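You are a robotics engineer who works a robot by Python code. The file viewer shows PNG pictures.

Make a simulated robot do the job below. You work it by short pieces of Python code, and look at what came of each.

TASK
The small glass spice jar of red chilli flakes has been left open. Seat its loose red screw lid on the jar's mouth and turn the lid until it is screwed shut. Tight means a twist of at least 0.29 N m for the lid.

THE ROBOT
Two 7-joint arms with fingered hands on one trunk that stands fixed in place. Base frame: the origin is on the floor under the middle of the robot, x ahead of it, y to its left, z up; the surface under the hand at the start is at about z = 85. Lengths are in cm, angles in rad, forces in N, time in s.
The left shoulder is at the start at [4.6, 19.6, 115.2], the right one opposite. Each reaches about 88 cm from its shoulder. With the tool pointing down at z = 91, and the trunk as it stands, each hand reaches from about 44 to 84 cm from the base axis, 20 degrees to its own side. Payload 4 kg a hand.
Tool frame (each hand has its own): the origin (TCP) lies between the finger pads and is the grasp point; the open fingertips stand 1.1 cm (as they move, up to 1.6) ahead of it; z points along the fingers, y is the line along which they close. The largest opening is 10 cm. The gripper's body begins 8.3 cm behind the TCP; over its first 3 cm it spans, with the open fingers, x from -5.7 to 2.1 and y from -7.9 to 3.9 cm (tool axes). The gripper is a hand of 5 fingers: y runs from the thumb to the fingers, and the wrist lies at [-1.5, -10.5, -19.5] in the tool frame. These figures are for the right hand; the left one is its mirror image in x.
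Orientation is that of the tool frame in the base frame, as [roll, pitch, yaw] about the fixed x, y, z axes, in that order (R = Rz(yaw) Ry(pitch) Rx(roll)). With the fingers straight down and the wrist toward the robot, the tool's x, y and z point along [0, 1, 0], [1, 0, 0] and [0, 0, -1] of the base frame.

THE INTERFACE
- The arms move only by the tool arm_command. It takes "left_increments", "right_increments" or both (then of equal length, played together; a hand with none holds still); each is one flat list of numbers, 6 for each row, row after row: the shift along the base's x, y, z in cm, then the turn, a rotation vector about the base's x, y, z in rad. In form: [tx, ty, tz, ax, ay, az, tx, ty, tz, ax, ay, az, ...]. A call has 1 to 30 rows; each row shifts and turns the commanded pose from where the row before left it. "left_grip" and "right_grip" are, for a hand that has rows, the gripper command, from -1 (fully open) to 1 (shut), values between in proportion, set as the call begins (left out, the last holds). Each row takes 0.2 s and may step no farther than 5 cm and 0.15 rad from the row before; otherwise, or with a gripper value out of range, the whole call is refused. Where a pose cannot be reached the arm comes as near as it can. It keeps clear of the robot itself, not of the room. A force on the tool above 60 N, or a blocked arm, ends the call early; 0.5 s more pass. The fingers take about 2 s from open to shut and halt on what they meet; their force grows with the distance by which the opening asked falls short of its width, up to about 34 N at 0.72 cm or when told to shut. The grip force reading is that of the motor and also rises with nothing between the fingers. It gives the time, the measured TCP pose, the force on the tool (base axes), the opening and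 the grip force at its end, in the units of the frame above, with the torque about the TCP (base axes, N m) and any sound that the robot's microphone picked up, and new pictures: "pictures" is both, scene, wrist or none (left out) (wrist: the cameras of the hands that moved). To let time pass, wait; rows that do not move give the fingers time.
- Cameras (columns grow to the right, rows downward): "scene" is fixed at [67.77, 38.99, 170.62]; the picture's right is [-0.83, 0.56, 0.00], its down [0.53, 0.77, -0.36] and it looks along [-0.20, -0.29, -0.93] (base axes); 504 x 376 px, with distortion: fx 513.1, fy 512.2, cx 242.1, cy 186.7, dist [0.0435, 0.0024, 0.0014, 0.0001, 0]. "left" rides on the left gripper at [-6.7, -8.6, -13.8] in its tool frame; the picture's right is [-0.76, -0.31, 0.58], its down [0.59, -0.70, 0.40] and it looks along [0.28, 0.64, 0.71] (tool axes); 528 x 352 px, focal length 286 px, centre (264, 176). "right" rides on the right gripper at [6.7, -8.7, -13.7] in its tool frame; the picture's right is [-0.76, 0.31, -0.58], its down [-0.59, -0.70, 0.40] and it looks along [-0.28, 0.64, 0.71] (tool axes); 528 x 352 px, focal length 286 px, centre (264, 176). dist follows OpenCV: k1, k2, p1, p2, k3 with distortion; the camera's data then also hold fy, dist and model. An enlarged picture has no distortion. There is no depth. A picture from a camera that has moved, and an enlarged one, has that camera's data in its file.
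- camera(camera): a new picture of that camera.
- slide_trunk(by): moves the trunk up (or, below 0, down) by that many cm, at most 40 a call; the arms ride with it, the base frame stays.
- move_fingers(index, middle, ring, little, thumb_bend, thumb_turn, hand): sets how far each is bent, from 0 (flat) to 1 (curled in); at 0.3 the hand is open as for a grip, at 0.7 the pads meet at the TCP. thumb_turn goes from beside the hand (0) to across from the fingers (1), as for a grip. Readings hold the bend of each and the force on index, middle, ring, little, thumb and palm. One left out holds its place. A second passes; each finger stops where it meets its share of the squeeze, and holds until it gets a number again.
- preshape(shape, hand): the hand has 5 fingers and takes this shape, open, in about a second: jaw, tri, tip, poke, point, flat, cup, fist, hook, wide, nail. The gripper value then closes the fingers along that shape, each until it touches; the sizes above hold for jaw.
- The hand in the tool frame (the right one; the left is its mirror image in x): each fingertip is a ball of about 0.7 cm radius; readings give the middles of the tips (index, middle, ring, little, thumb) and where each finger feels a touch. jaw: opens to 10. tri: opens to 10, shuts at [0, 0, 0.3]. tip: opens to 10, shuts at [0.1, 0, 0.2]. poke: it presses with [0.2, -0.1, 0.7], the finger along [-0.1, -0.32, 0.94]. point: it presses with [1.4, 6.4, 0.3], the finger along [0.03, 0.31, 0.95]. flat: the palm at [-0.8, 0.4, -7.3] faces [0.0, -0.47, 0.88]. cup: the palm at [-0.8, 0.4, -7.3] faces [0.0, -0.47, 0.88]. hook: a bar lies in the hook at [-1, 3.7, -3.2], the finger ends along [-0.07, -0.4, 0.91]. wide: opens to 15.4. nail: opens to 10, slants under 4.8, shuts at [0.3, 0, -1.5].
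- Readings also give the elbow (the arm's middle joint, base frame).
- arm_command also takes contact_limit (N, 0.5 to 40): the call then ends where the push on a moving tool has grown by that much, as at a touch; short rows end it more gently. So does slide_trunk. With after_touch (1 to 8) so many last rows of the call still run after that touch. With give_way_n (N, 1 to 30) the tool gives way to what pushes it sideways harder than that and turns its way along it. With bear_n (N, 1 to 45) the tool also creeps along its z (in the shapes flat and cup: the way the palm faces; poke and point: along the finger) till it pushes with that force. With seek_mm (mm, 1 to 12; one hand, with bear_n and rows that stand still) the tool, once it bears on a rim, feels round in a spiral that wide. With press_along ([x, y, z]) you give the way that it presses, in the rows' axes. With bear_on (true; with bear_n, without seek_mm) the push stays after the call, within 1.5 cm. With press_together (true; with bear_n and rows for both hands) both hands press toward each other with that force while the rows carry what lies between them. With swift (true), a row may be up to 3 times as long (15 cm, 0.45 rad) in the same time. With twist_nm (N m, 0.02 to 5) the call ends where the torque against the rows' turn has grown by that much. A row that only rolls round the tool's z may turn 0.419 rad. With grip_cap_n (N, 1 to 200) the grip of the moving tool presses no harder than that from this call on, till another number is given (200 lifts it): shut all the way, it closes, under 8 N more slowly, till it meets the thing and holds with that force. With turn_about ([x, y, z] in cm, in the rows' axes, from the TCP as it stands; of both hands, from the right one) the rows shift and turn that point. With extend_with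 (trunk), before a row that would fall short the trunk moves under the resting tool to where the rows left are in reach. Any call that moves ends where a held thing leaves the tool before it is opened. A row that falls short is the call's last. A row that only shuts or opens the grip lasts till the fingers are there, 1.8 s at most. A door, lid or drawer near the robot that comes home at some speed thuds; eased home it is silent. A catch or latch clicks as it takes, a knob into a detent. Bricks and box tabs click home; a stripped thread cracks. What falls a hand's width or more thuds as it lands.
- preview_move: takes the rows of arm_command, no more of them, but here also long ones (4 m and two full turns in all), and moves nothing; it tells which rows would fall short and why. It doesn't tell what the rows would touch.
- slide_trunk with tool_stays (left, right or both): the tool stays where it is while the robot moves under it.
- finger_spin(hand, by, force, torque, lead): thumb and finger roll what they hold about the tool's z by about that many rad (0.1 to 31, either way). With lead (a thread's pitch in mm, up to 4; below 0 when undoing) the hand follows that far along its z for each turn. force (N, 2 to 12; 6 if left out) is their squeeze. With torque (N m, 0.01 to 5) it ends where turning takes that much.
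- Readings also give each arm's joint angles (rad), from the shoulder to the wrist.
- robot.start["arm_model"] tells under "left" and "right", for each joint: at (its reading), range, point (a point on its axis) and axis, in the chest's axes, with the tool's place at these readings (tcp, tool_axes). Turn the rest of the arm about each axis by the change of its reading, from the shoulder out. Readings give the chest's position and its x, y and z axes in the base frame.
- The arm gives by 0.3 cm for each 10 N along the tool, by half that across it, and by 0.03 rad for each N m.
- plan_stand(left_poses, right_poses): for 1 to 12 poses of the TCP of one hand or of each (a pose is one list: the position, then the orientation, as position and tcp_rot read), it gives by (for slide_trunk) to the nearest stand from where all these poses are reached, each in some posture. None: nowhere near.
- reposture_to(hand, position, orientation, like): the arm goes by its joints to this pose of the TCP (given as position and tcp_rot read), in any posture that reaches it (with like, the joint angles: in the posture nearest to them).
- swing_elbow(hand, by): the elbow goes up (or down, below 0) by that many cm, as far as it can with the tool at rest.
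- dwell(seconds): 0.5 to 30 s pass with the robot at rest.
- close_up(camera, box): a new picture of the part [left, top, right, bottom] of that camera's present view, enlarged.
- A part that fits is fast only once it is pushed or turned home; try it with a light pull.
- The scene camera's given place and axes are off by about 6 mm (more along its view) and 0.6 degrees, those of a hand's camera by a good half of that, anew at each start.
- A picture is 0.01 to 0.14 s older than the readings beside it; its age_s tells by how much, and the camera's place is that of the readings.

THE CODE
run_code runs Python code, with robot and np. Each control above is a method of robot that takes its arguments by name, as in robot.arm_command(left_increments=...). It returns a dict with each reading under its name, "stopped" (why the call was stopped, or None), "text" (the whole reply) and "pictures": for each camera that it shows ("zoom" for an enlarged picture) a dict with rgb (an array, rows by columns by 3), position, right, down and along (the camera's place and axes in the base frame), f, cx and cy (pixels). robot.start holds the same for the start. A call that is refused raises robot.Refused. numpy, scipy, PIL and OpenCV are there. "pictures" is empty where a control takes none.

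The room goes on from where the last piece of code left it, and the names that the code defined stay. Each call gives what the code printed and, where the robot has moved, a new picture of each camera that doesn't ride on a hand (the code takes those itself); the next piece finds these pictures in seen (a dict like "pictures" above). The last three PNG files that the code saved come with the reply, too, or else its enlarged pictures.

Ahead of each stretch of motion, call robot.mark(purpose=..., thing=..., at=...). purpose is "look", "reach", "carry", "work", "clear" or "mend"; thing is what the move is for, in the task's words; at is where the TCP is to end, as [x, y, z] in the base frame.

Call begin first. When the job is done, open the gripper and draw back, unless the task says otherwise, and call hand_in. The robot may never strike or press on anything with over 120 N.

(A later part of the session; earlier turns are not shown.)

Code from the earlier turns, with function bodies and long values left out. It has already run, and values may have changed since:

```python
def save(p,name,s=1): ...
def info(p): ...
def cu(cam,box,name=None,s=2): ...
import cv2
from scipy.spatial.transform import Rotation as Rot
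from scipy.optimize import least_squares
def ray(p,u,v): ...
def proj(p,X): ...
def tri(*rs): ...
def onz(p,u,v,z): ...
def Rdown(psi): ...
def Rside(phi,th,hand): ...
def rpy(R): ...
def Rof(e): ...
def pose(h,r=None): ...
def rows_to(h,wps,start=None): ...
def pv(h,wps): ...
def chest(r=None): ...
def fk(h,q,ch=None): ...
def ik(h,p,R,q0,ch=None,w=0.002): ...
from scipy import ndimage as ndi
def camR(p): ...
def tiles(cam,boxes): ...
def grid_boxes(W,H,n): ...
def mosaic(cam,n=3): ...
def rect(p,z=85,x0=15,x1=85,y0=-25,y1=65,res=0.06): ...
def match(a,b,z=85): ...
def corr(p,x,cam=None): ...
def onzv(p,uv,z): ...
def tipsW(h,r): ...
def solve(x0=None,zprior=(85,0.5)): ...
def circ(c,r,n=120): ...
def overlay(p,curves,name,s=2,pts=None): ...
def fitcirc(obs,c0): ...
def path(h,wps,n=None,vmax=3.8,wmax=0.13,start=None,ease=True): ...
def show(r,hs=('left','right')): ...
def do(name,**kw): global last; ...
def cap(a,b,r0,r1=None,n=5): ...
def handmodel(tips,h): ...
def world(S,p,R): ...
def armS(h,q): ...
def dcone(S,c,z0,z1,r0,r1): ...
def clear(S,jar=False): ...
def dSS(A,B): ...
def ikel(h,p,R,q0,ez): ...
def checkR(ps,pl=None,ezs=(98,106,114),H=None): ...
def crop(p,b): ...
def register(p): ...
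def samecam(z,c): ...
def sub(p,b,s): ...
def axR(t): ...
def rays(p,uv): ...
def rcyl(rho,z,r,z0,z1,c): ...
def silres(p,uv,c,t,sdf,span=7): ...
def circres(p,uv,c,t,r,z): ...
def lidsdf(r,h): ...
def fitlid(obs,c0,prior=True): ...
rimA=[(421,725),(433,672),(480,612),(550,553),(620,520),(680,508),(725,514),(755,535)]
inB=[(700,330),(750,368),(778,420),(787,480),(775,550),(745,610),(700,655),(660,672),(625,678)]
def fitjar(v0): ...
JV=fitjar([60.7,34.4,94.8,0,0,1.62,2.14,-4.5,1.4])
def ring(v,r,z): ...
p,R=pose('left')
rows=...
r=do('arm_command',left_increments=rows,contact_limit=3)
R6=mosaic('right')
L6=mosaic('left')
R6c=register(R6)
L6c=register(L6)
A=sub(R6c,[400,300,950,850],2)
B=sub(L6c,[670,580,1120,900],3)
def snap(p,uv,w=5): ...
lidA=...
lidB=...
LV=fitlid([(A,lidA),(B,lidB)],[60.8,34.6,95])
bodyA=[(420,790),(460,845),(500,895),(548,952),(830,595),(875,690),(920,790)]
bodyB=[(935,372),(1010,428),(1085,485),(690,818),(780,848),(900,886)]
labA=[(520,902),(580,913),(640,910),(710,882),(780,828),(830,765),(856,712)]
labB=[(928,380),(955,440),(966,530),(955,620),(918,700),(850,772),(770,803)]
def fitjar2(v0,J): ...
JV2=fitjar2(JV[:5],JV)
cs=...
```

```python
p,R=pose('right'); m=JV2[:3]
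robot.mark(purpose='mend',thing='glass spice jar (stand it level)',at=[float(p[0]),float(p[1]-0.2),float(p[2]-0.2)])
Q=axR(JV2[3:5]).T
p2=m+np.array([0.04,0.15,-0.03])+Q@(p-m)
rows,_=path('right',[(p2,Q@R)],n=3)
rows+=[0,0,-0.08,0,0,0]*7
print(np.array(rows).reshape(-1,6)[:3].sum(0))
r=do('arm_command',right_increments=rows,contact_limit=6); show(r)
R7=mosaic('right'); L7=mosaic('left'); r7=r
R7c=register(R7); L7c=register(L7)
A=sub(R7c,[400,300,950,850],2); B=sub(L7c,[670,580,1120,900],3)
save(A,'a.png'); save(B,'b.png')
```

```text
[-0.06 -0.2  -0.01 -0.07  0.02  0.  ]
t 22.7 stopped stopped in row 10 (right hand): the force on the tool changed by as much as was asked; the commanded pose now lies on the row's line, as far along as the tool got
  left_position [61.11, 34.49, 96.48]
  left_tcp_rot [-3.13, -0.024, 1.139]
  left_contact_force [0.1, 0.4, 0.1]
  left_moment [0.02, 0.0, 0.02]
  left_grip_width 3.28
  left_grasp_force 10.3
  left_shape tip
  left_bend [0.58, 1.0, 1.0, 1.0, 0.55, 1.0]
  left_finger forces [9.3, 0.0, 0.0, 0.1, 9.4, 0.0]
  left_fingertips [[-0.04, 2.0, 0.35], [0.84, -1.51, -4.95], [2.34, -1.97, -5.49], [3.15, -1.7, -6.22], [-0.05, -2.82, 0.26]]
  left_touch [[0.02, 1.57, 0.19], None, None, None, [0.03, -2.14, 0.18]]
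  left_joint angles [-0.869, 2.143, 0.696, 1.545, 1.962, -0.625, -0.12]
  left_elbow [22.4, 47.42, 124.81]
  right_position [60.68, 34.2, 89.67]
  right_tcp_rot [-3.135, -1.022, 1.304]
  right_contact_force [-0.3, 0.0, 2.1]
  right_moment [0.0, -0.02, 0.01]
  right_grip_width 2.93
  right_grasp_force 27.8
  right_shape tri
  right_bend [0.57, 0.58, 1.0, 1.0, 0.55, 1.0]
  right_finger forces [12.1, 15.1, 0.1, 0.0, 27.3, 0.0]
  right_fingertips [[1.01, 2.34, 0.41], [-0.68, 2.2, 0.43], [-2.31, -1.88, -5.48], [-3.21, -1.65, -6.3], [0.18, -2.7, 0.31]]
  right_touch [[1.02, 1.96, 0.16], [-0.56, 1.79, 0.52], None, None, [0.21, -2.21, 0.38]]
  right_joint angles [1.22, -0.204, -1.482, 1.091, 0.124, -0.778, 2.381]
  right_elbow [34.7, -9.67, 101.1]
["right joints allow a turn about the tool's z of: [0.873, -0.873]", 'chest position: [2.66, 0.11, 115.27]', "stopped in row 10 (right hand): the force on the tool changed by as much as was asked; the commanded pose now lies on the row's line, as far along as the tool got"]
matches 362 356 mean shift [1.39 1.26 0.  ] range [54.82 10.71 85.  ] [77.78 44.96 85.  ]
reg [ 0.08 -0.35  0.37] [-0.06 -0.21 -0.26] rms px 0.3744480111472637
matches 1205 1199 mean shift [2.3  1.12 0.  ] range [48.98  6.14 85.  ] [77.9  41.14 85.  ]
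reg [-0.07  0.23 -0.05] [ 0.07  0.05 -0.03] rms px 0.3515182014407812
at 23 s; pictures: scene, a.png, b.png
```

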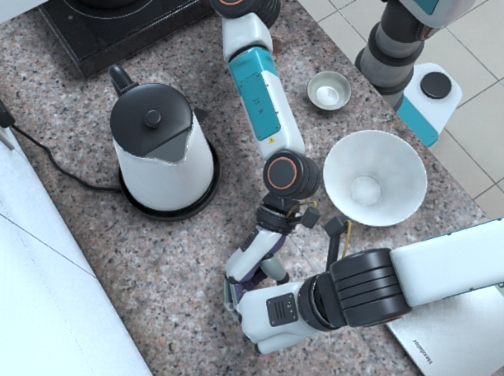

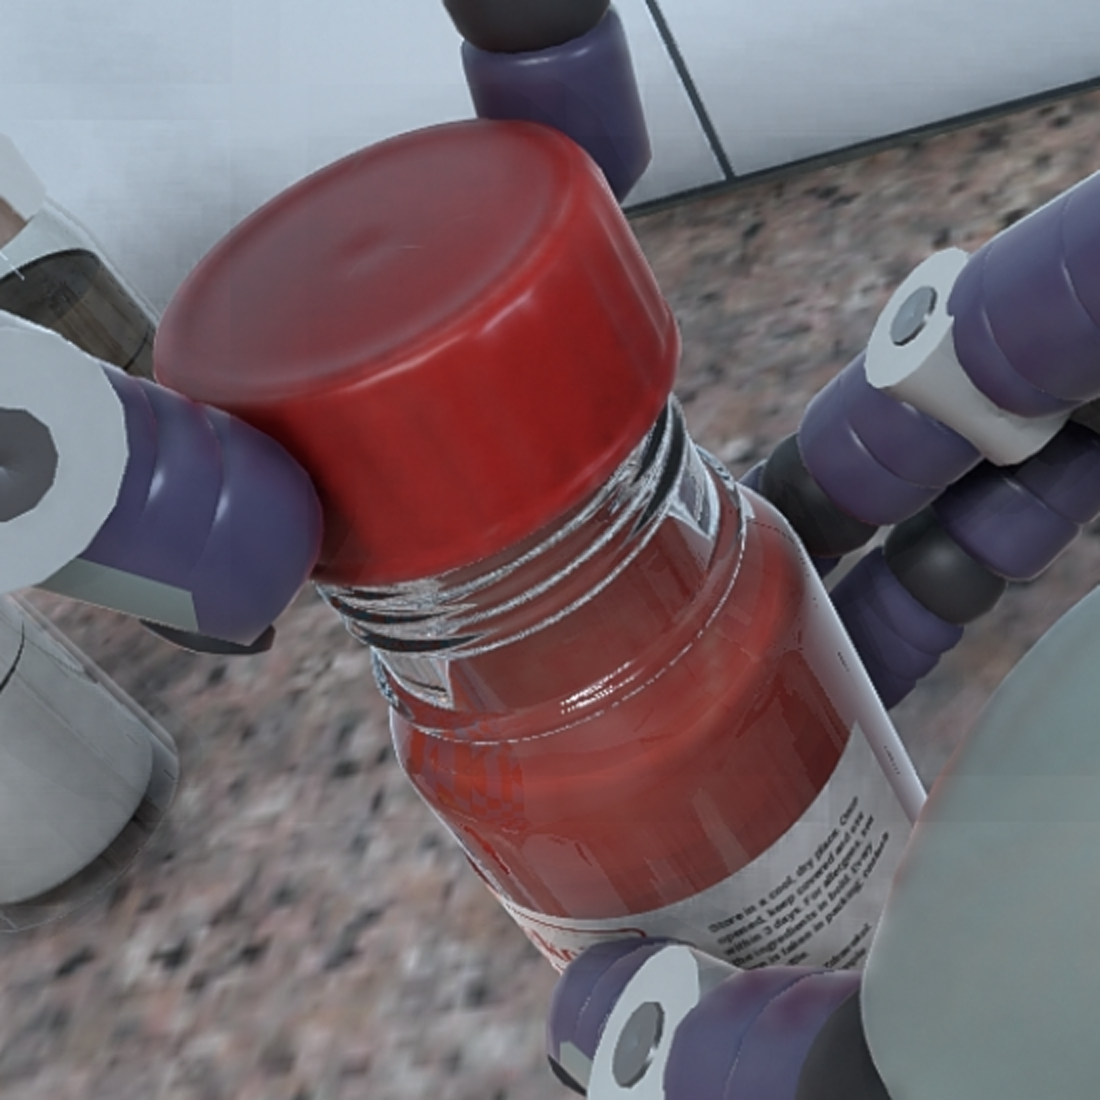

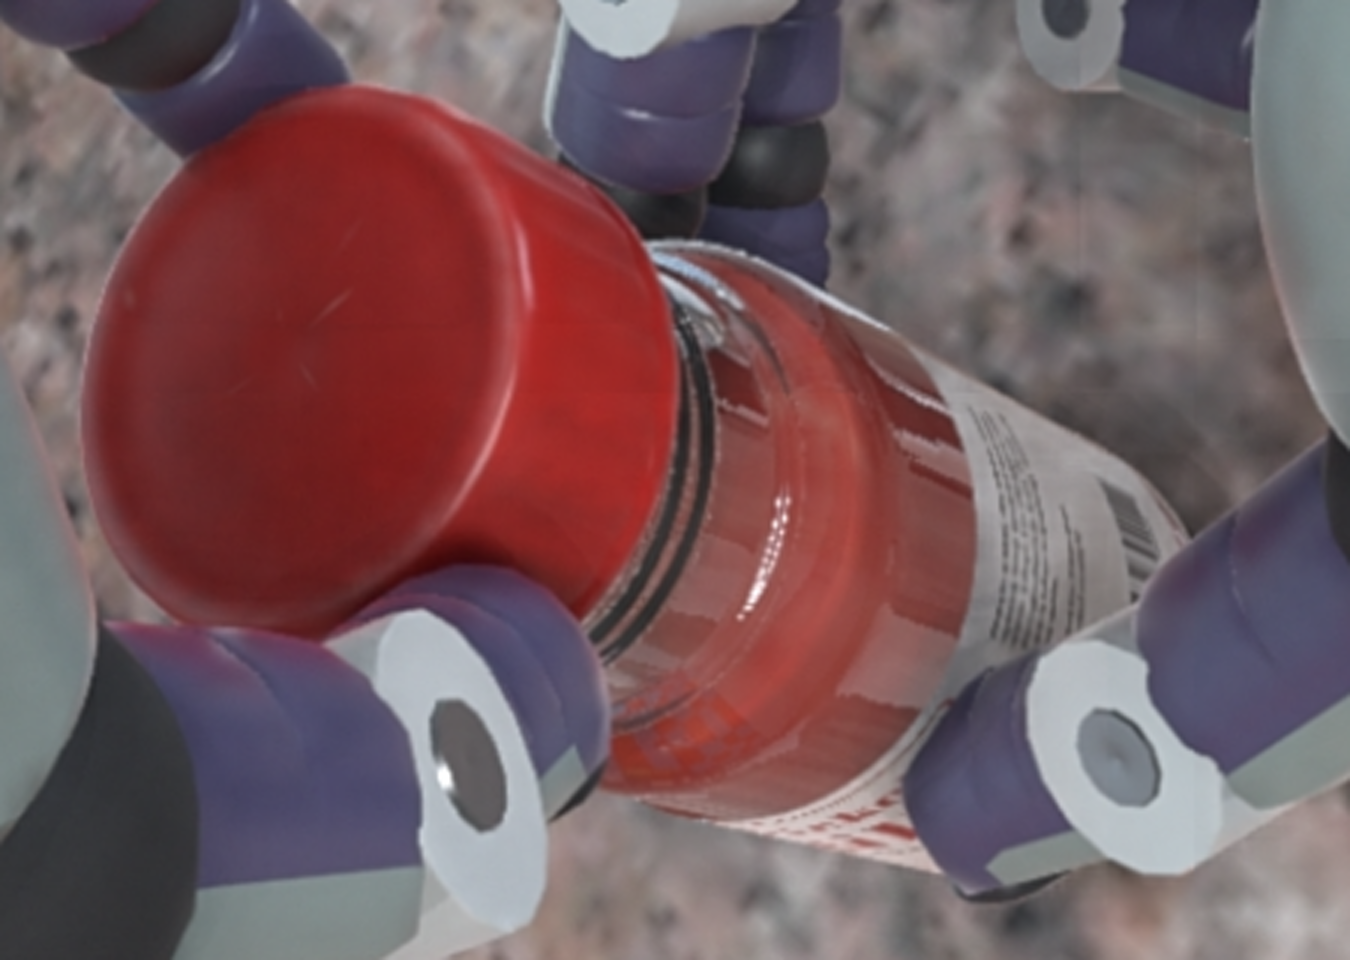

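```python
def snap(p,uv,resfn,w=7):
    uv=np.array(uv,float); g=np.c_[resfn(uv+[3,0])-resfn(uv-[3,0]),resfn(uv+[0,3])-resfn(uv-[0,3])]; g/=np.linalg.norm(g,axis=1)[:,None]
    im=cv2.GaussianBlur(p['rgb'].astype(np.float32),(0,0),1.5); out=[]
    for u,n in zip(uv,g):
        s=np.arange(-w-2,w+2.01,0.5); t=np.array([-n[1],n[0]]); prof=0
        for k in (-6,-3,0,3,6):
            P=u+k*t+s[:,None]*n; prof=prof+np.stack([ndi.map_coordinates(im[...,c],[P[:,1],P[:,0]],order=1) for c in range(3)],1)
        d=np.linalg.norm(prof[8:]-prof[:-8],axis=1); out.append(u+s[4:-4][d.argmax()]*n)
    return np.array(out)
lidA=[(154,355),(170,300),(215,245),(290,187),(380,142),(450,123),(505,119),(555,130),(595,170),(630,225),(662,285),(680,345),(668,398),(610,475),(530,535),(450,570),(380,585),(330,580)]
lidB=[(82,420),(90,330),(126,240),(188,160),(258,112),(348,85),(418,95),(480,124),(558,169),(615,210),(660,286),(678,380),(666,470),(633,555),(592,611),(168,615),(108,535)]
LV=fitlid([(A,lidA),(B,lidB)],[60.8,34.6,95])
lidA=snap(A,lidA,lambda uv:silres(A,uv,LV[:3],LV[3:5],lidsdf(*LV[5:]),4),5); lidB=snap(B,lidB,lambda uv:silres(B,uv,LV[:3],LV[3:5],lidsdf(*LV[5:]),4),5)
LV=fitlid([(A,lidA),(B,lidB)],[60.8,34.6,95])
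bodyA=[(420,795),(460,850),(500,900),(548,958),(832,597),(877,693),(920,790)]
bodyB=[(935,355),(1010,400),(1090,440),(700,820),(790,842),(900,862)]
labA=[(520,906),(580,917),(640,913),(710,885),(780,832),(830,770),(856,722)]
labB=[(928,365),(960,425),(975,520),(967,610),(935,690),(865,770),(780,812)]
JV2=fitjar2(JV[:5],JV)
bs=lambda p:(lambda uv:silres(p,uv,JV2[:3],JV2[3:5],lambda rho,z:rcyl(rho,z,JV[6],-9.8,-2.6,0.2),12)); ls=lambda p:(lambda uv:circres(p,uv,JV2[:3],JV2[3:5],JV[6],JV[7]))
bodyA=snap(A,bodyA,bs(A),5); bodyB=snap(B,bodyB,bs(B),6); labA=snap(A,labA,ls(A)); labB=snap(B,labB,ls(B))
JV2=fitjar2(JV[:5],JV)
cs=[ring(LV,LV[5]+.03,0.05),ring(LV,LV[5]-.05,LV[6]-.05),ring(JV2,JV[5],-0.05),ring(JV2,JV[5]+.06,-1.0),ring(JV2,JV[6],JV[7]),ring(JV2,JV[6],-9.6)]
overlay(A,cs,'a.png',1); overlay(B,cs,'b.png',1)
print('tool up',np.degrees(-pose('left')[1][:2,2]))
```

```text
lid bottom c [60.68 34.54 94.96] tilt deg [-2.02 -2.17] r,h [1.92 1.68] rms 0.01723998508322805
lid bottom c [60.67 34.53 94.97] tilt deg [-1.68 -1.88] r,h [1.92 1.69] rms 0.0184364527102408
mouth c [60.62 34.57 94.94] tilt deg [ 0.46 -0.41] rms 0.017954885409192187
mouth c [60.64 34.59 94.9 ] tilt deg [ 0.47 -0.32] rms 0.011474498927318893
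tool up [ 0.03 -1.53]
at 23 s; pictures: a.png, b.png
```

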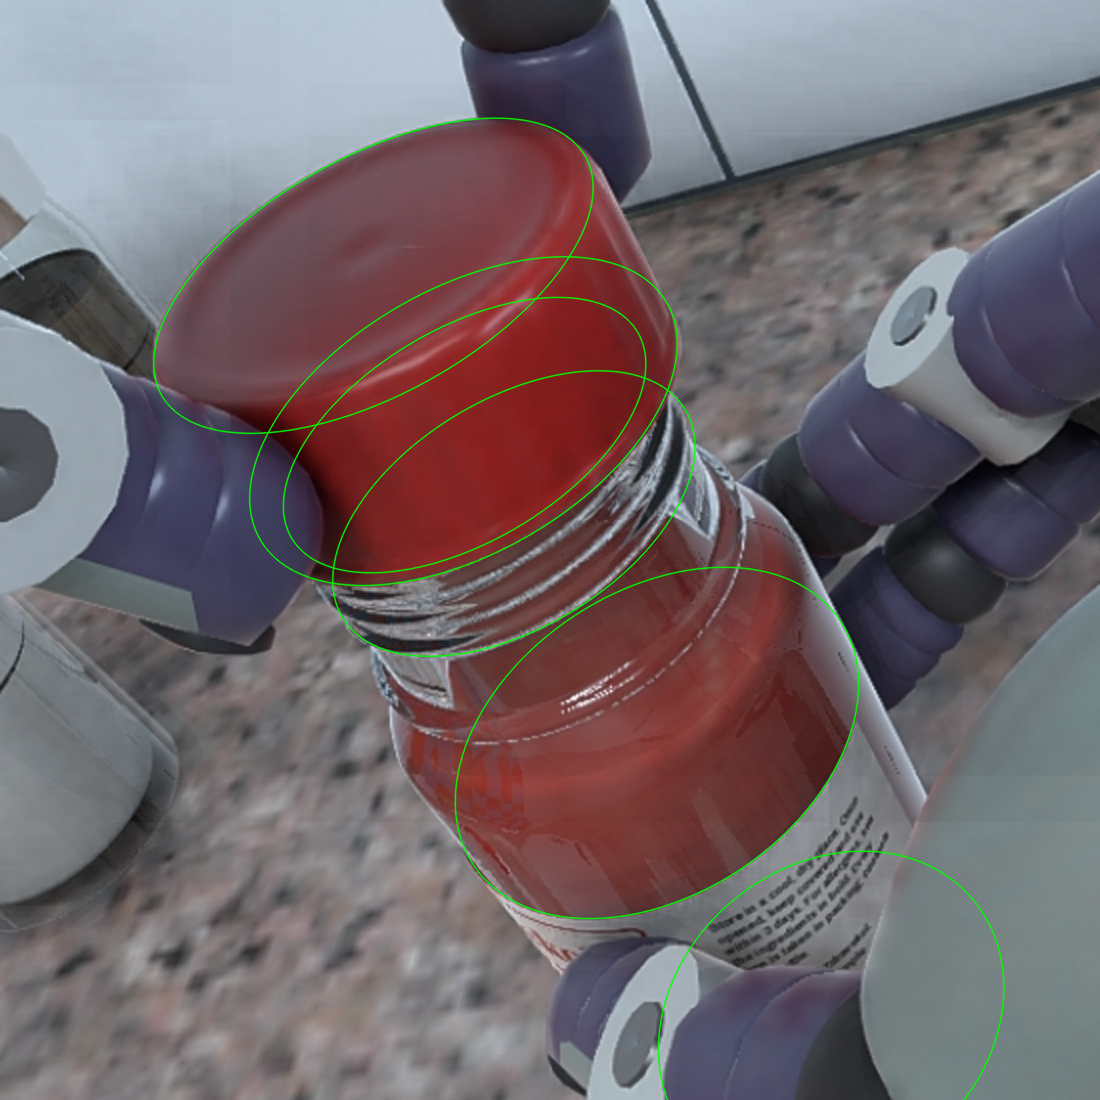

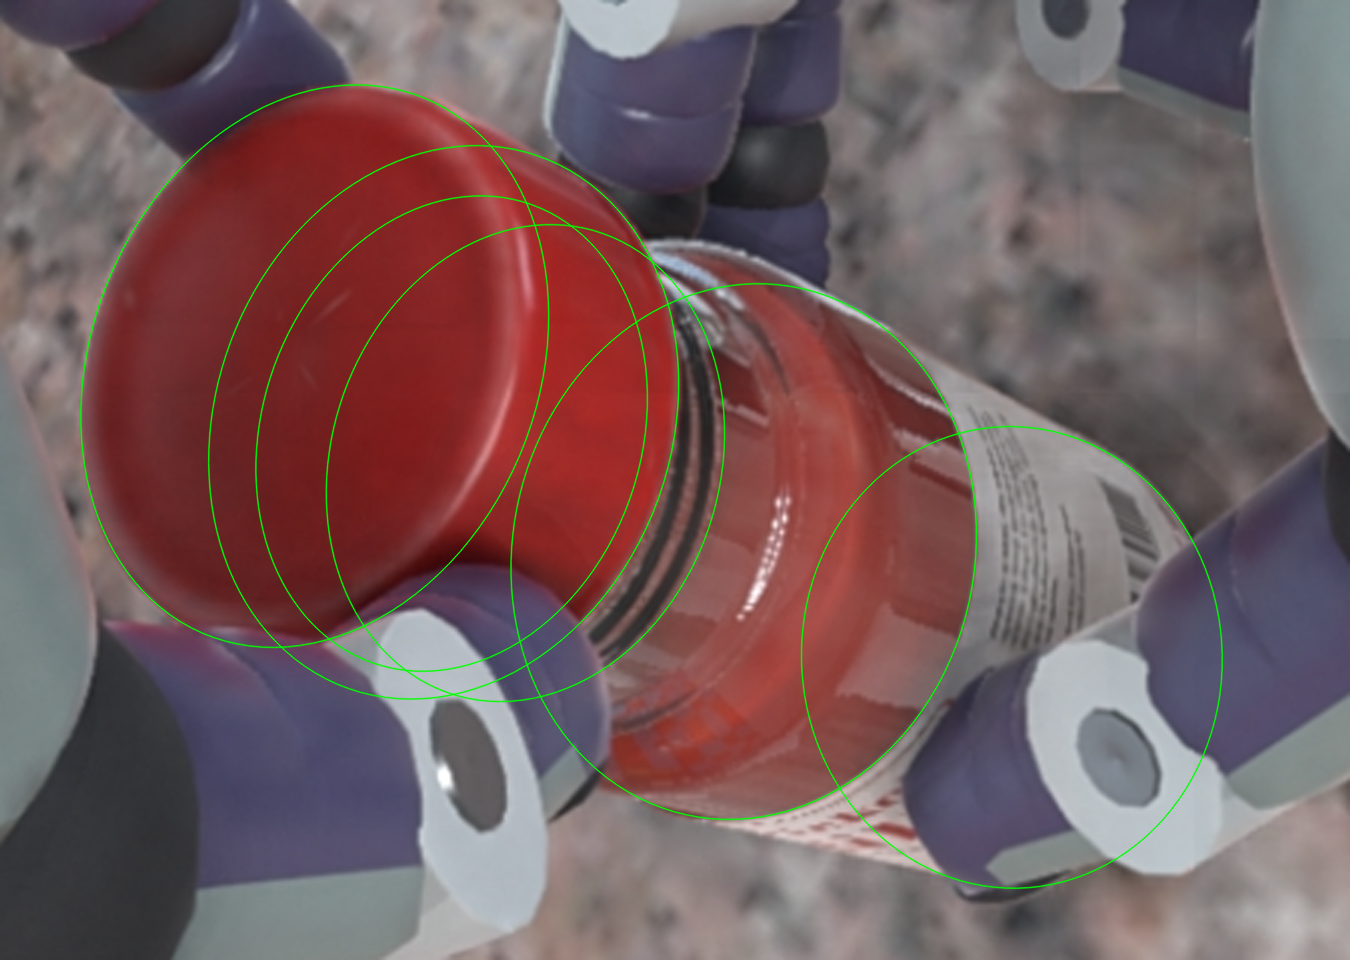

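```python
p,R=pose('left'); b=LV[:3]
robot.mark(purpose='carry',thing='red screw lid',at=[float(p[0]),float(p[1]),95.6])
Q=Rot.from_rotvec([-0.028,0.018,0]).as_matrix()
p2=b+np.array([-0.03,0.04,0])+Q@(p-b)
rows,_=path('left',[(p2,Q@R)],n=2)
r=do('arm_command',left_increments=rows,right_increments=[0,0,-0.08,0,0,0]*2)
print(r['left_position'],r['left_contact_force'],r['right_contact_force'])
r=do('arm_command',left_increments=[0]*6*6,bear_n=4); show(r)
def look(names=('a.png','b.png')):
    global Rm,Lm,A,B
    Rm=register(mosaic('right')); Lm=register(mosaic('left'))
    A=sub(Rm,[400,300,950,850],2); B=sub(Lm,[670,580,1120,900],3)
    save(A,names[0]); save(B,names[1])
look()
```

```text
[61.06, 34.42, 96.51] [-0.9, -0.3, 0.3] [0.9, 0.8, 3.6]
t 24.9 stopped None
  left_position [60.92, 34.49, 95.58]
  left_tcp_rot [-3.124, 0.006, 1.14]
  left_contact_force [-0.3, -0.7, -0.5]
  left_mean force [-0.11, 0.13, -0.2]
  left_moment [0.0, -0.01, 0.0]
  left_grip_width 3.28
  left_grasp_force 9.9
  left_shape tip
  left_bend [0.58, 1.0, 1.0, 1.0, 0.55, 1.0]
  left_finger forces [9.3, 0.1, 0.0, 0.1, 9.2, 0.0]
  left_fingertips [[-0.04, 2.0, 0.35], [0.84, -1.51, -4.95], [2.34, -1.97, -5.49], [3.15, -1.7, -6.22], [0.02, -2.69, 0.26]]
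  left_touch [[0.01, 1.62, 0.22], None, None, None, [-0.05, -2.25, 0.22]]
  left_joint angles [-0.911, 2.14, 0.723, 1.517, 2.011, -0.63, -0.166]
  left_elbow [22.76, 47.38, 123.88]
  right_position [60.69, 34.22, 89.68]
  right_tcp_rot [3.14, -1.023, 1.31]
  right_contact_force [-0.3, -0.3, 4.4]
  right_mean force [0.04, -0.17, 5.44]
  right_moment [-0.03, -0.08, 0.0]
  right_grip_width 2.97
  right_grasp_force 27.5
  right_shape tri
  right_bend [0.57, 0.58, 1.0, 1.0, 0.55, 1.0]
  right_finger forces [12.7, 14.4, 0.1, 0.0, 27.5, 0.0]
  right_fingertips [[1.01, 2.4, 0.5], [-0.9, 2.12, 0.43], [-2.31, -1.88, -5.48], [-3.21, -1.65, -6.3], [0.18, -2.7, 0.31]]
  right_touch [[1.0, 2.01, 0.19], [-0.79, 1.83, 0.53], None, None, [0.21, -2.2, 0.28]]
  right_joint angles [1.218, -0.206, -1.482, 1.089, 0.119, -0.777, 2.382]
  right_elbow [34.7, -9.68, 101.52]
["left joints allow a turn about the tool's z of: [1.047, -2.094]", 'chest position: [2.63, 0.1, 115.28]']
matches 359 356 mean shift [1.29 1.22 0.  ] range [54.82 10.87 85.  ] [77.78 44.96 85.  ]
reg [ 0.14 -0.4   0.3 ] [-0.06 -0.17 -0.21] rms px 0.40657210542477157
matches 1168 1163 mean shift [2.16 1.17 0.  ] range [48.98  6.14 85.  ] [77.9  41.14 85.  ]
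reg [ 0.03  0.21 -0.04] [0.07 0.09 0.07] rms px 0.3672798860593578
at 25 s; pictures: scene, a.png, b.png
```

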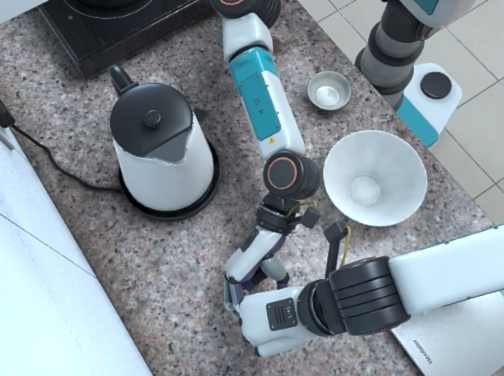

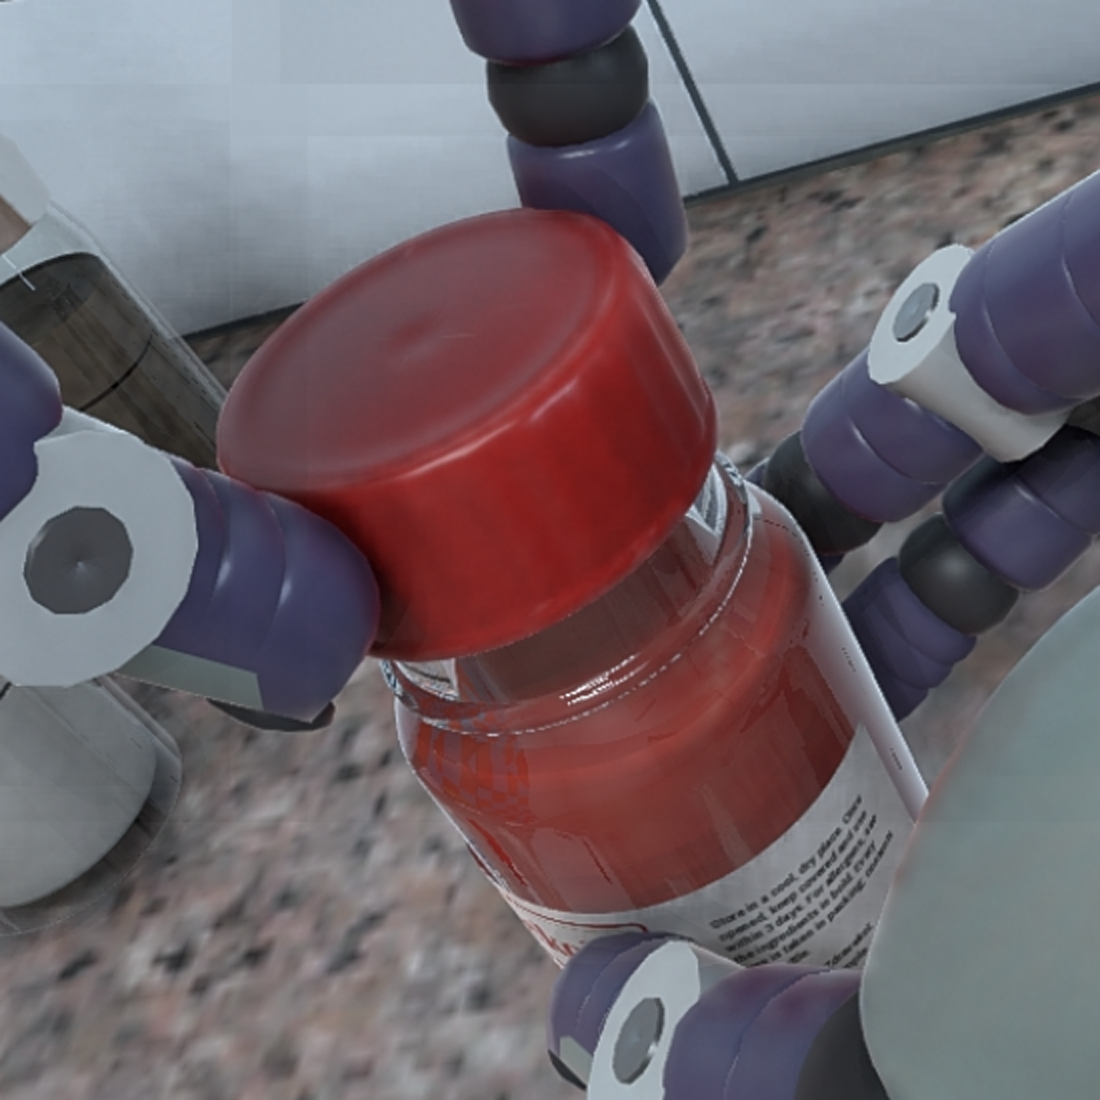

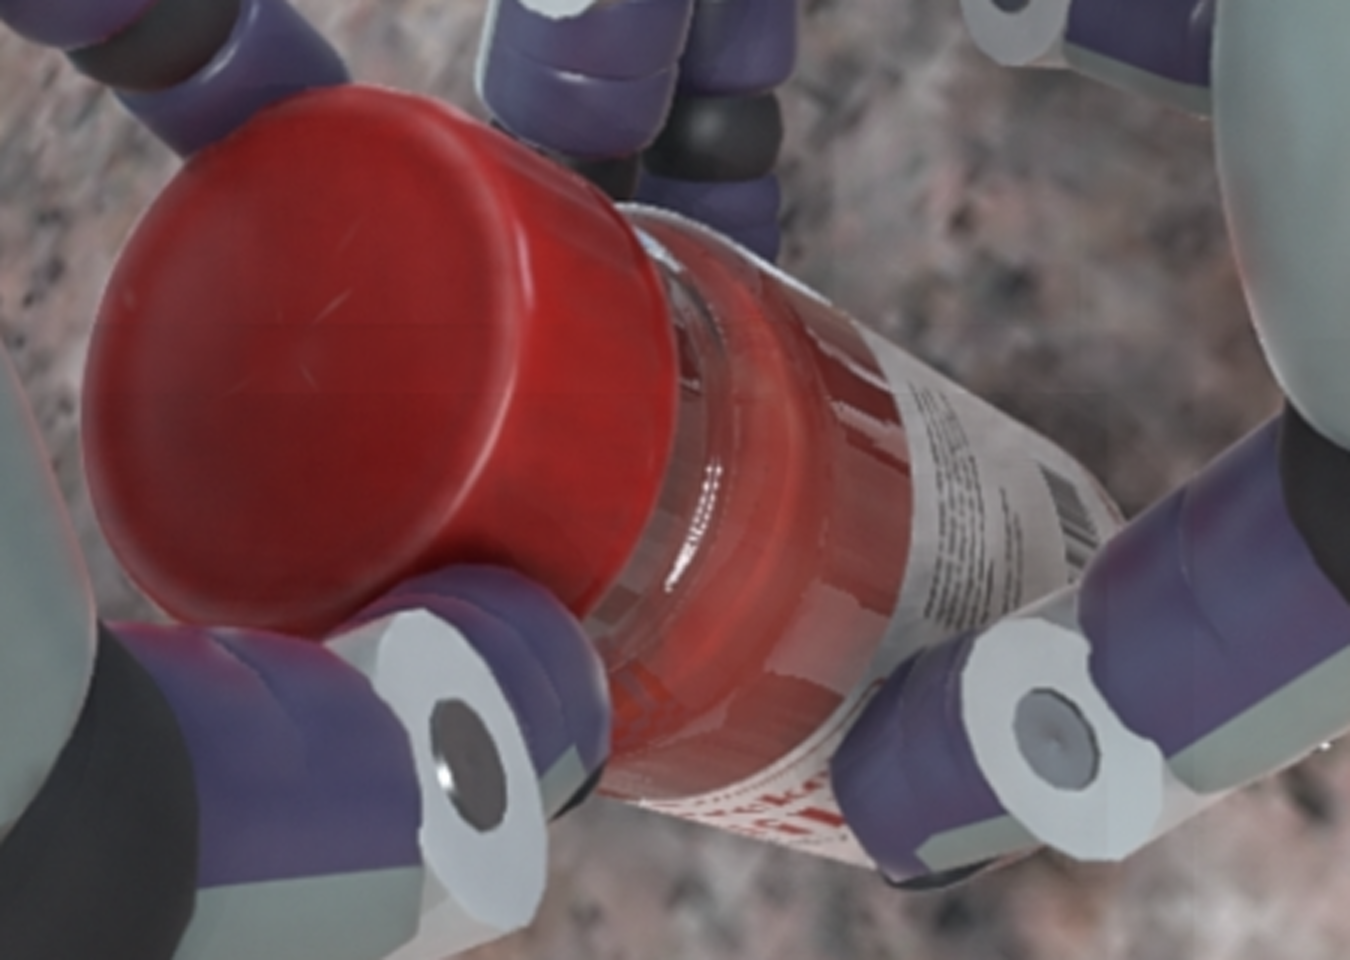

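```python
r=do('arm_command',left_increments=[0]*6*5,bear_n=4); show(r)
look()
```

```text
t 26.1 stopped None
  left_position [61.14, 34.48, 95.19]
  left_tcp_rot [-3.128, 0.005, 1.139]
  left_contact_force [0.5, 0.7, 4.6]
  left_mean force [0.29, 0.18, 2.24]
  left_moment [0.02, 0.0, -0.01]
  left_grip_width 3.3
  left_grasp_force 10.3
  left_shape tip
  left_bend [0.58, 1.0, 1.0, 1.0, 0.55, 1.0]
  left_finger forces [9.3, 0.1, 0.1, 0.0, 9.9, 0.0]
  left_fingertips [[-0.04, 2.0, 0.35], [0.84, -1.51, -4.95], [2.34, -1.97, -5.49], [3.15, -1.7, -6.22], [0.02, -2.69, 0.26]]
  left_touch [[0.0, 1.68, 0.24], None, None, None, [0.03, -2.27, 0.21]]
  left_joint angles [-0.92, 2.142, 0.724, 1.515, 2.011, -0.62, -0.168]
  left_elbow [23.09, 47.08, 124.27]
  right_position [60.68, 34.21, 89.69]
  right_tcp_rot [-3.14, -1.017, 1.302]
  right_contact_force [-1.0, -0.8, 5.0]
  right_mean force [-0.11, -0.44, 5.67]
  right_moment [0.01, -0.04, 0.02]
  right_grip_width 2.97
  right_grasp_force 28.3
  right_shape tri
  right_bend [0.57, 0.58, 1.0, 1.0, 0.55, 1.0]
  right_finger forces [12.7, 13.4, 0.0, 0.1, 27.9, 0.0]
  right_fingertips [[1.01, 2.4, 0.5], [-0.9, 2.12, 0.43], [-2.31, -1.88, -5.48], [-3.21, -1.65, -6.3], [0.18, -2.7, 0.31]]
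  right_touch [[0.98, 1.95, 0.21], [-0.75, 1.86, 0.46], None, None, [0.19, -2.2, 0.35]]
  right_joint angles [1.22, -0.209, -1.48, 1.086, 0.12, -0.787, 2.381]
  right_elbow [34.41, -9.45, 101.68]
["left joints allow a turn about the tool's z of: [1.047, -2.094]", 'chest position: [2.47, -0.04, 115.23]']
matches 365 363 mean shift [1.43 1.19 0.  ] range [54.82 10.71 85.  ] [77.78 44.96 85.  ]
reg [ 0.05 -0.41  0.33] [-0.06 -0.17 -0.28] rms px 0.3836324409326078
matches 1115 1106 mean shift [2.1  1.14 0.  ] range [48.98  6.14 85.  ] [77.9  41.14 85.  ]
reg [ 0.07  0.13 -0.03] [0.1  0.12 0.02] rms px 0.3368022249485524
at 26 s; pictures: scene, a.png, b.png
```

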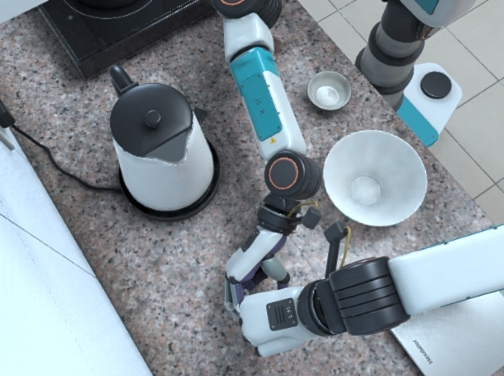

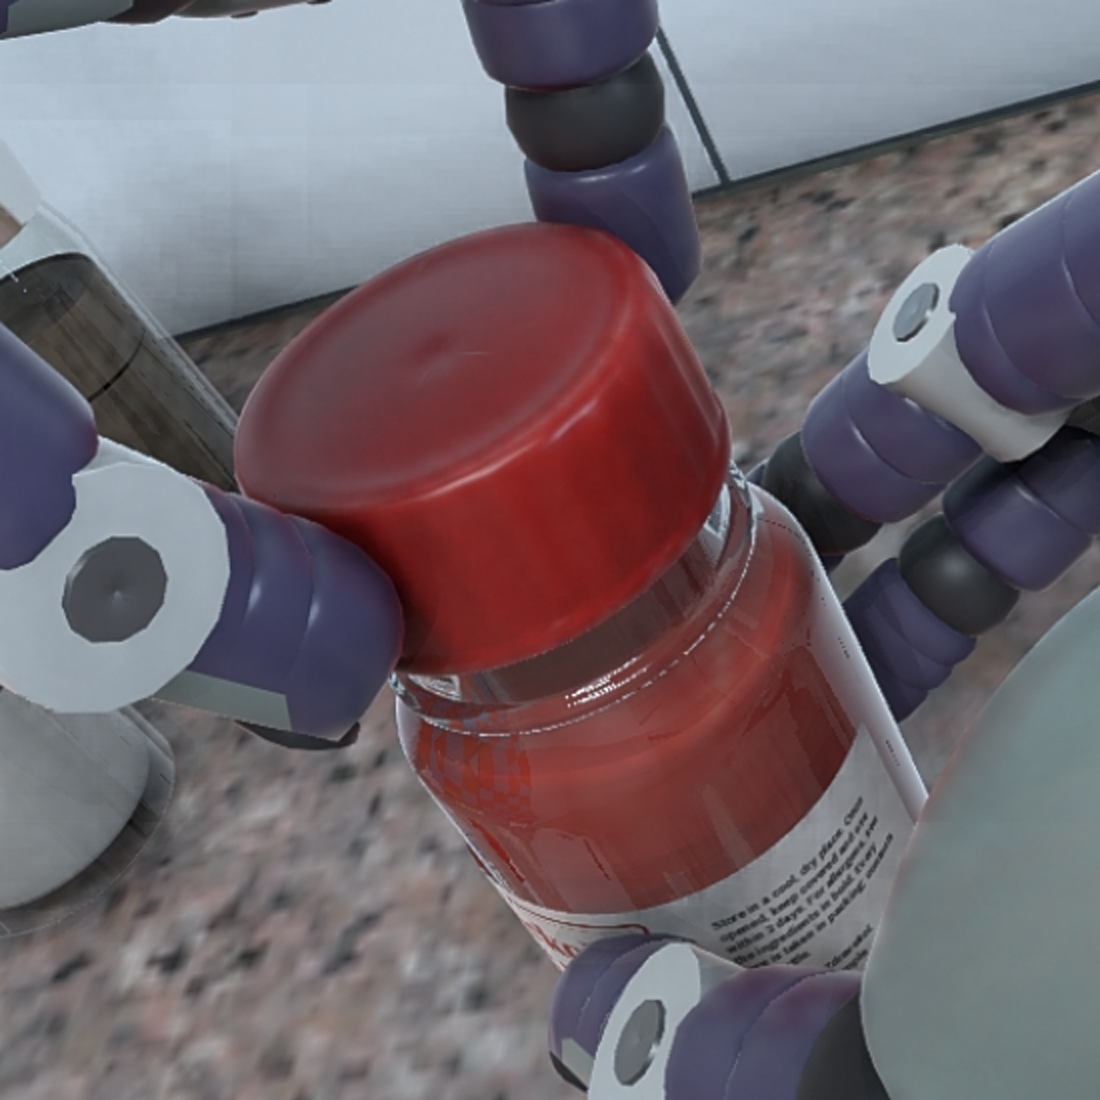

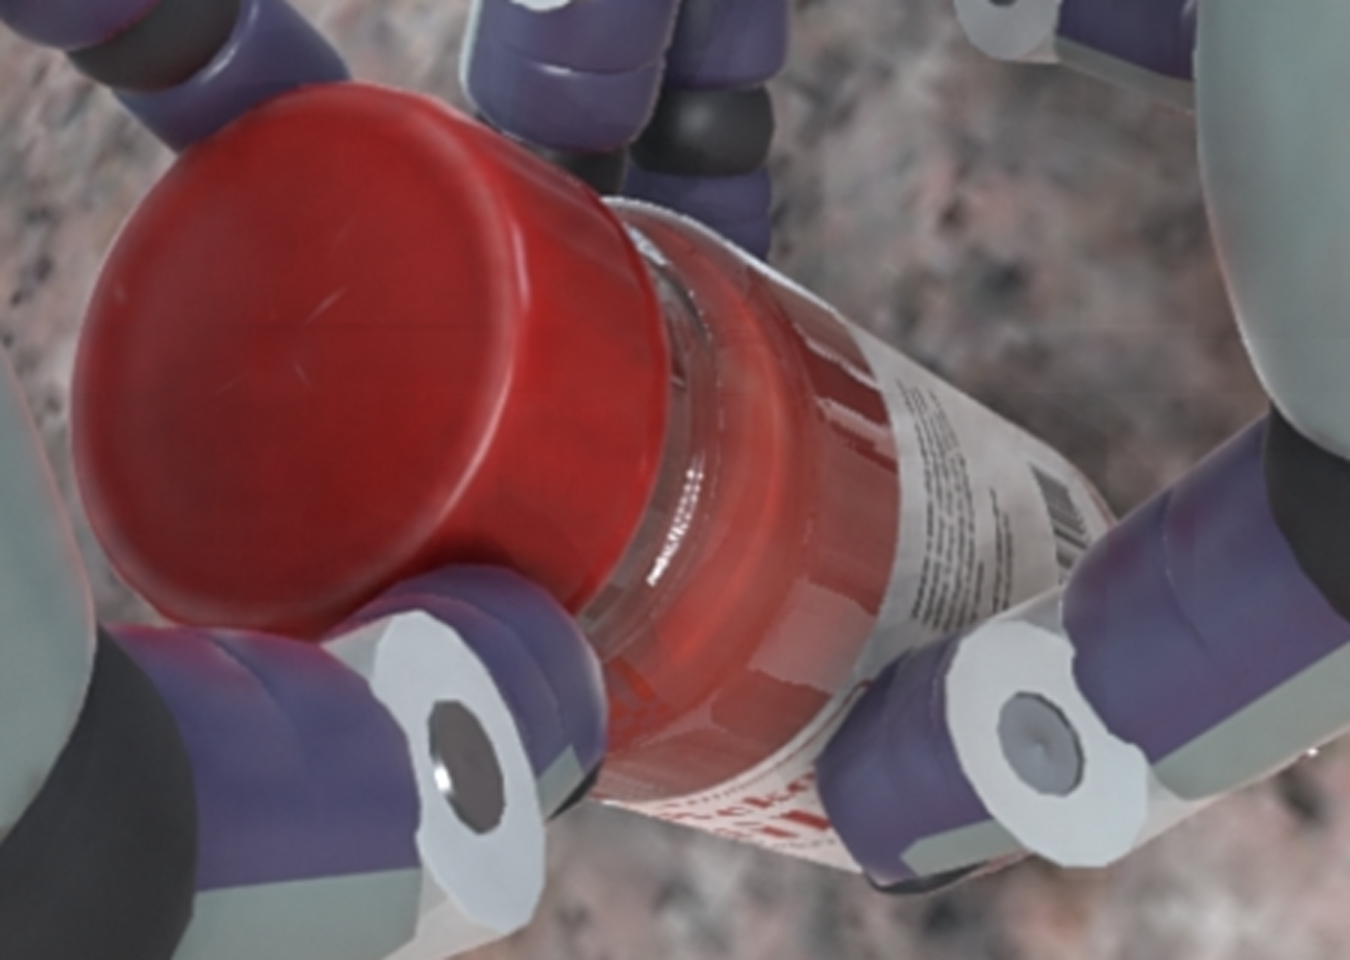

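```python
robot.mark(purpose='work',thing='red screw lid (screw it shut)',at=[61.1,34.5,95.0])
r=do('finger_spin',hand='left',by=2.5,force=8,torque=0.36,lead=2.7); show(r)
look()
```

```text
t 38.9 stopped None
  left_position [61.1, 34.37, 94.99]
  left_tcp_rot [-3.126, 0.005, 1.137]
  left_contact_force [-0.1, -0.1, -0.5]
  left_moment [-0.02, -0.01, 0.01]
  left_grip_width 4.32
  left_grasp_force 0.0
  left_shape tip
  left_bend [0.54, 0.94, 0.96, 0.99, 0.52, 1.0]
  left_finger forces [0.1, 0.0, 0.0, 0.1, 0.0, 0.0]
  left_fingertips [[-0.07, 2.62, 0.38], [0.81, -1.35, -3.78], [2.29, -1.75, -4.54], [3.35, -1.6, -5.45], [0.06, -3.13, 0.3]]
  left_joint angles [-0.923, 2.142, 0.721, 1.518, 2.007, -0.616, -0.166]
  left_elbow [23.09, 47.08, 124.27]
  right_position [60.64, 34.2, 89.64]
  right_tcp_rot [-3.136, -1.017, 1.299]
  right_contact_force [-0.9, 0.2, 6.2]
  right_moment [-0.02, -0.02, -0.02]
  right_grip_width 2.88
  right_grasp_force 28.1
  right_shape tri
  right_bend [0.57, 0.58, 1.0, 1.0, 0.55, 1.0]
  right_finger forces [12.8, 13.7, 0.0, 0.0, 27.2, 0.0]
  right_fingertips [[1.01, 2.35, 0.36], [-0.9, 2.12, 0.43], [-2.31, -1.88, -5.48], [-3.21, -1.65, -6.3], [0.05, -2.6, 0.36]]
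  right_touch [[0.94, 2.05, 0.19], [-0.93, 1.78, 0.45], None, None, [0.09, -2.16, 0.38]]
  right_joint angles [1.218, -0.211, -1.475, 1.087, 0.12, -0.789, 2.375]
  right_elbow [34.41, -9.45, 101.68]
['chest position: [2.5, -0.02, 115.23]', 'fingers rolled: 2.496', 'strokes: 6']
matches 393 393 mean shift [1.28 1.07 0.  ] range [54.82 10.71 85.  ] [77.78 44.96 85.  ]
reg [ 0.09 -0.42  0.37] [-0.04 -0.05 -0.18] rms px 0.40572204181011656
matches 1075 1071 mean shift [2.25 1.05 0.  ] range [48.98  6.92 85.  ] [77.9  41.07 85.  ]
reg [-0.    0.12 -0.01] [ 0.04  0.11 -0.06] rms px 0.38033339102808533
at 39 s; pictures: scene, a.png, b.png
```

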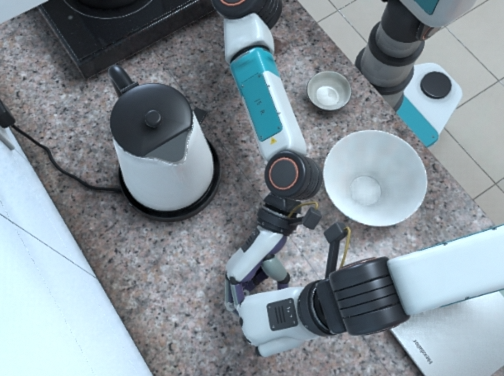

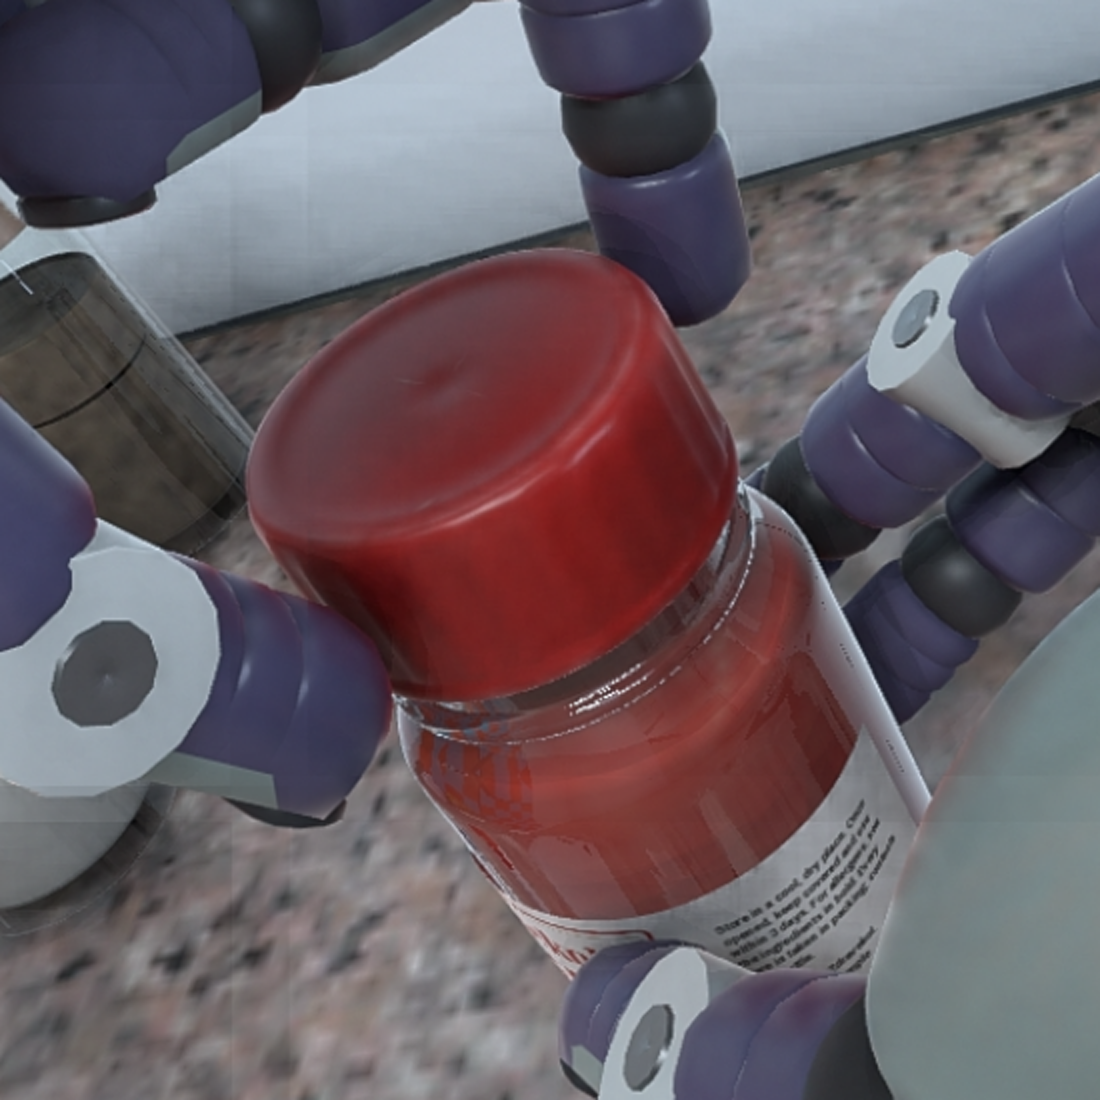

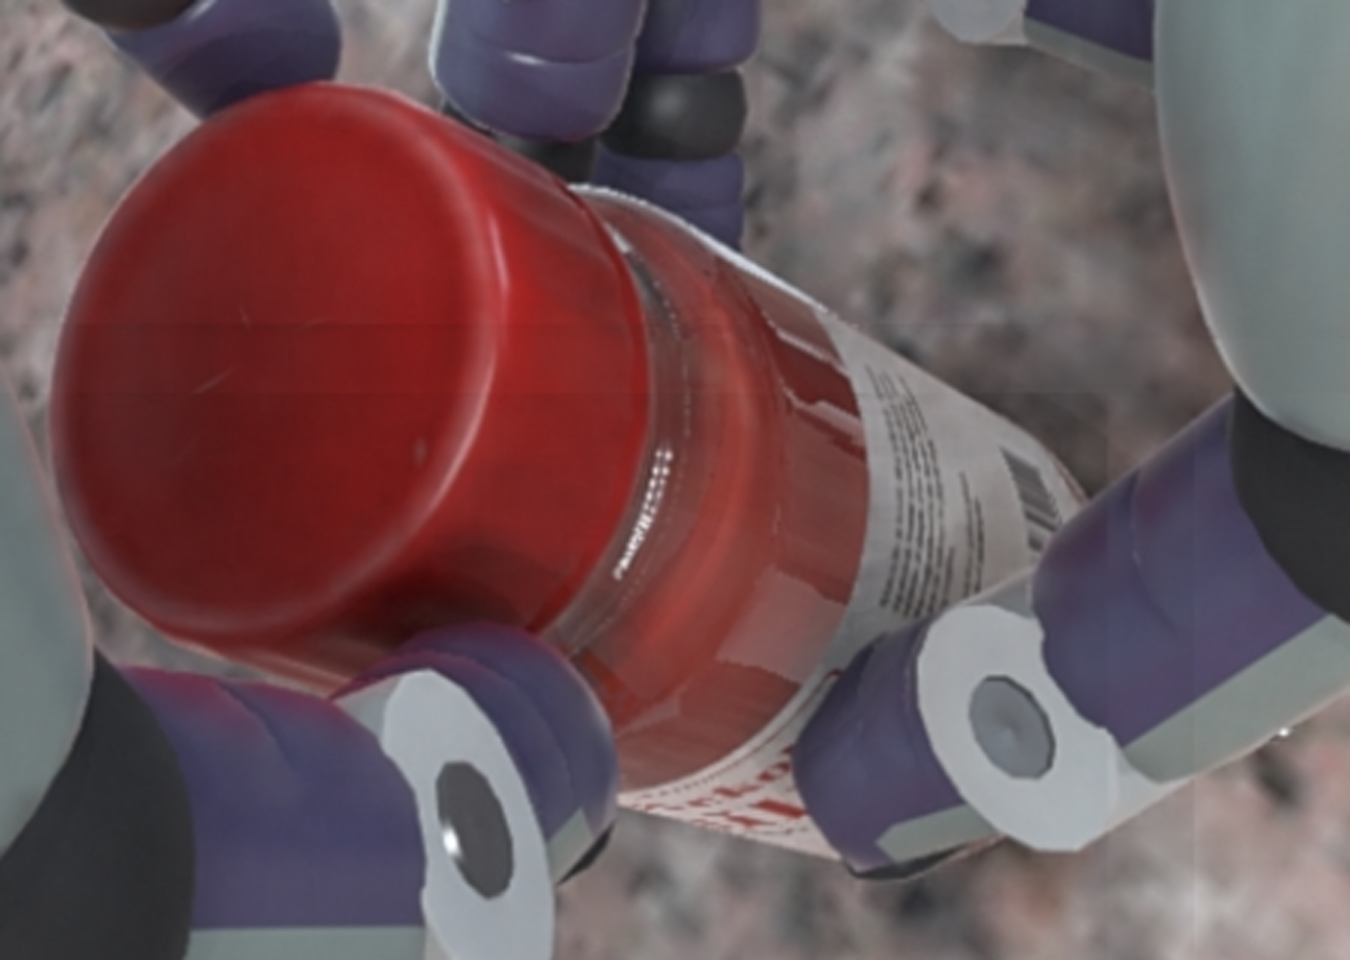

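```python
r=do('finger_spin',hand='left',by=4.5,force=8,torque=0.36,lead=2.7); show(r)
look()
```

```text
t 79.4 stopped None
  left_position [60.52, 34.53, 95.1]
  left_tcp_rot [-3.121, 0.007, 1.332]
  left_contact_force [0.1, 0.6, -0.2]
  left_mean force [0.35, 0.18, 0.43]
  left_moment [-0.01, 0.0, -0.02]
  left_grip_width 3.77
  left_grasp_force 0.0
  left_shape tip
  left_bend [0.52, 1.0, 1.0, 1.0, 0.57, 0.99]
  left_finger forces [0.7, 0.0, 0.0, 0.0, 0.3, 0.0]
  left_fingertips [[0.02, 2.81, 0.47], [0.75, -1.52, -4.87], [2.36, -1.93, -5.39], [3.19, -1.71, -6.22], [-0.24, -2.33, 0.32]]
  left_touch [[0.1, 2.23, 0.39], None, None, None, [-0.21, -1.54, 0.26]]
  left_joint angles [-0.73, 2.271, 0.396, 1.609, 1.977, -0.442, 0.162]
  left_elbow [23.35, 45.05, 128.84]
  right_position [60.62, 34.03, 89.62]
  right_tcp_rot [-3.139, -1.018, 1.304]
  right_contact_force [-0.3, 0.1, 3.9]
  right_mean force [-0.91, -0.17, 4.04]
  right_moment [-0.05, 0.0, -0.03]
  right_grip_width 2.7
  right_grasp_force 28.1
  right_shape tri
  right_bend [0.57, 0.59, 1.0, 1.0, 0.55, 1.0]
  right_finger forces [12.8, 13.9, 0.0, 0.0, 27.1, 0.0]
  right_fingertips [[1.01, 2.35, 0.36], [-0.89, 2.19, 0.38], [-2.31, -1.88, -5.48], [-3.21, -1.65, -6.3], [0.26, -2.72, 0.31]]
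  right_touch [[1.05, 1.87, 0.27], [-0.76, 1.69, 0.51], None, None, [0.19, -2.29, 0.42]]
  right_joint angles [1.204, -0.209, -1.464, 1.089, 0.112, -0.785, 2.363]
  right_elbow [34.44, -9.17, 101.16]
['chest position: [2.62, -0.03, 115.42]', 'fingers rolled: 4.503', 'strokes: 10']
matches 350 345 mean shift [1.49 1.23 0.  ] range [54.69 10.71 85.  ] [77.59 44.96 85.  ]
reg [-0.03 -0.39  0.37] [-0.08 -0.23 -0.27] rms px 0.42682167736617205
matches 1120 1116 mean shift [2.12 1.25 0.  ] range [48.19  8.58 85.  ] [77.9  42.19 85.  ]
reg [0.03 0.18 0.08] [ 0.06  0.15 -0.02] rms px 0.3921460722296889
at 79 s; pictures: scene, a.png, b.png
```

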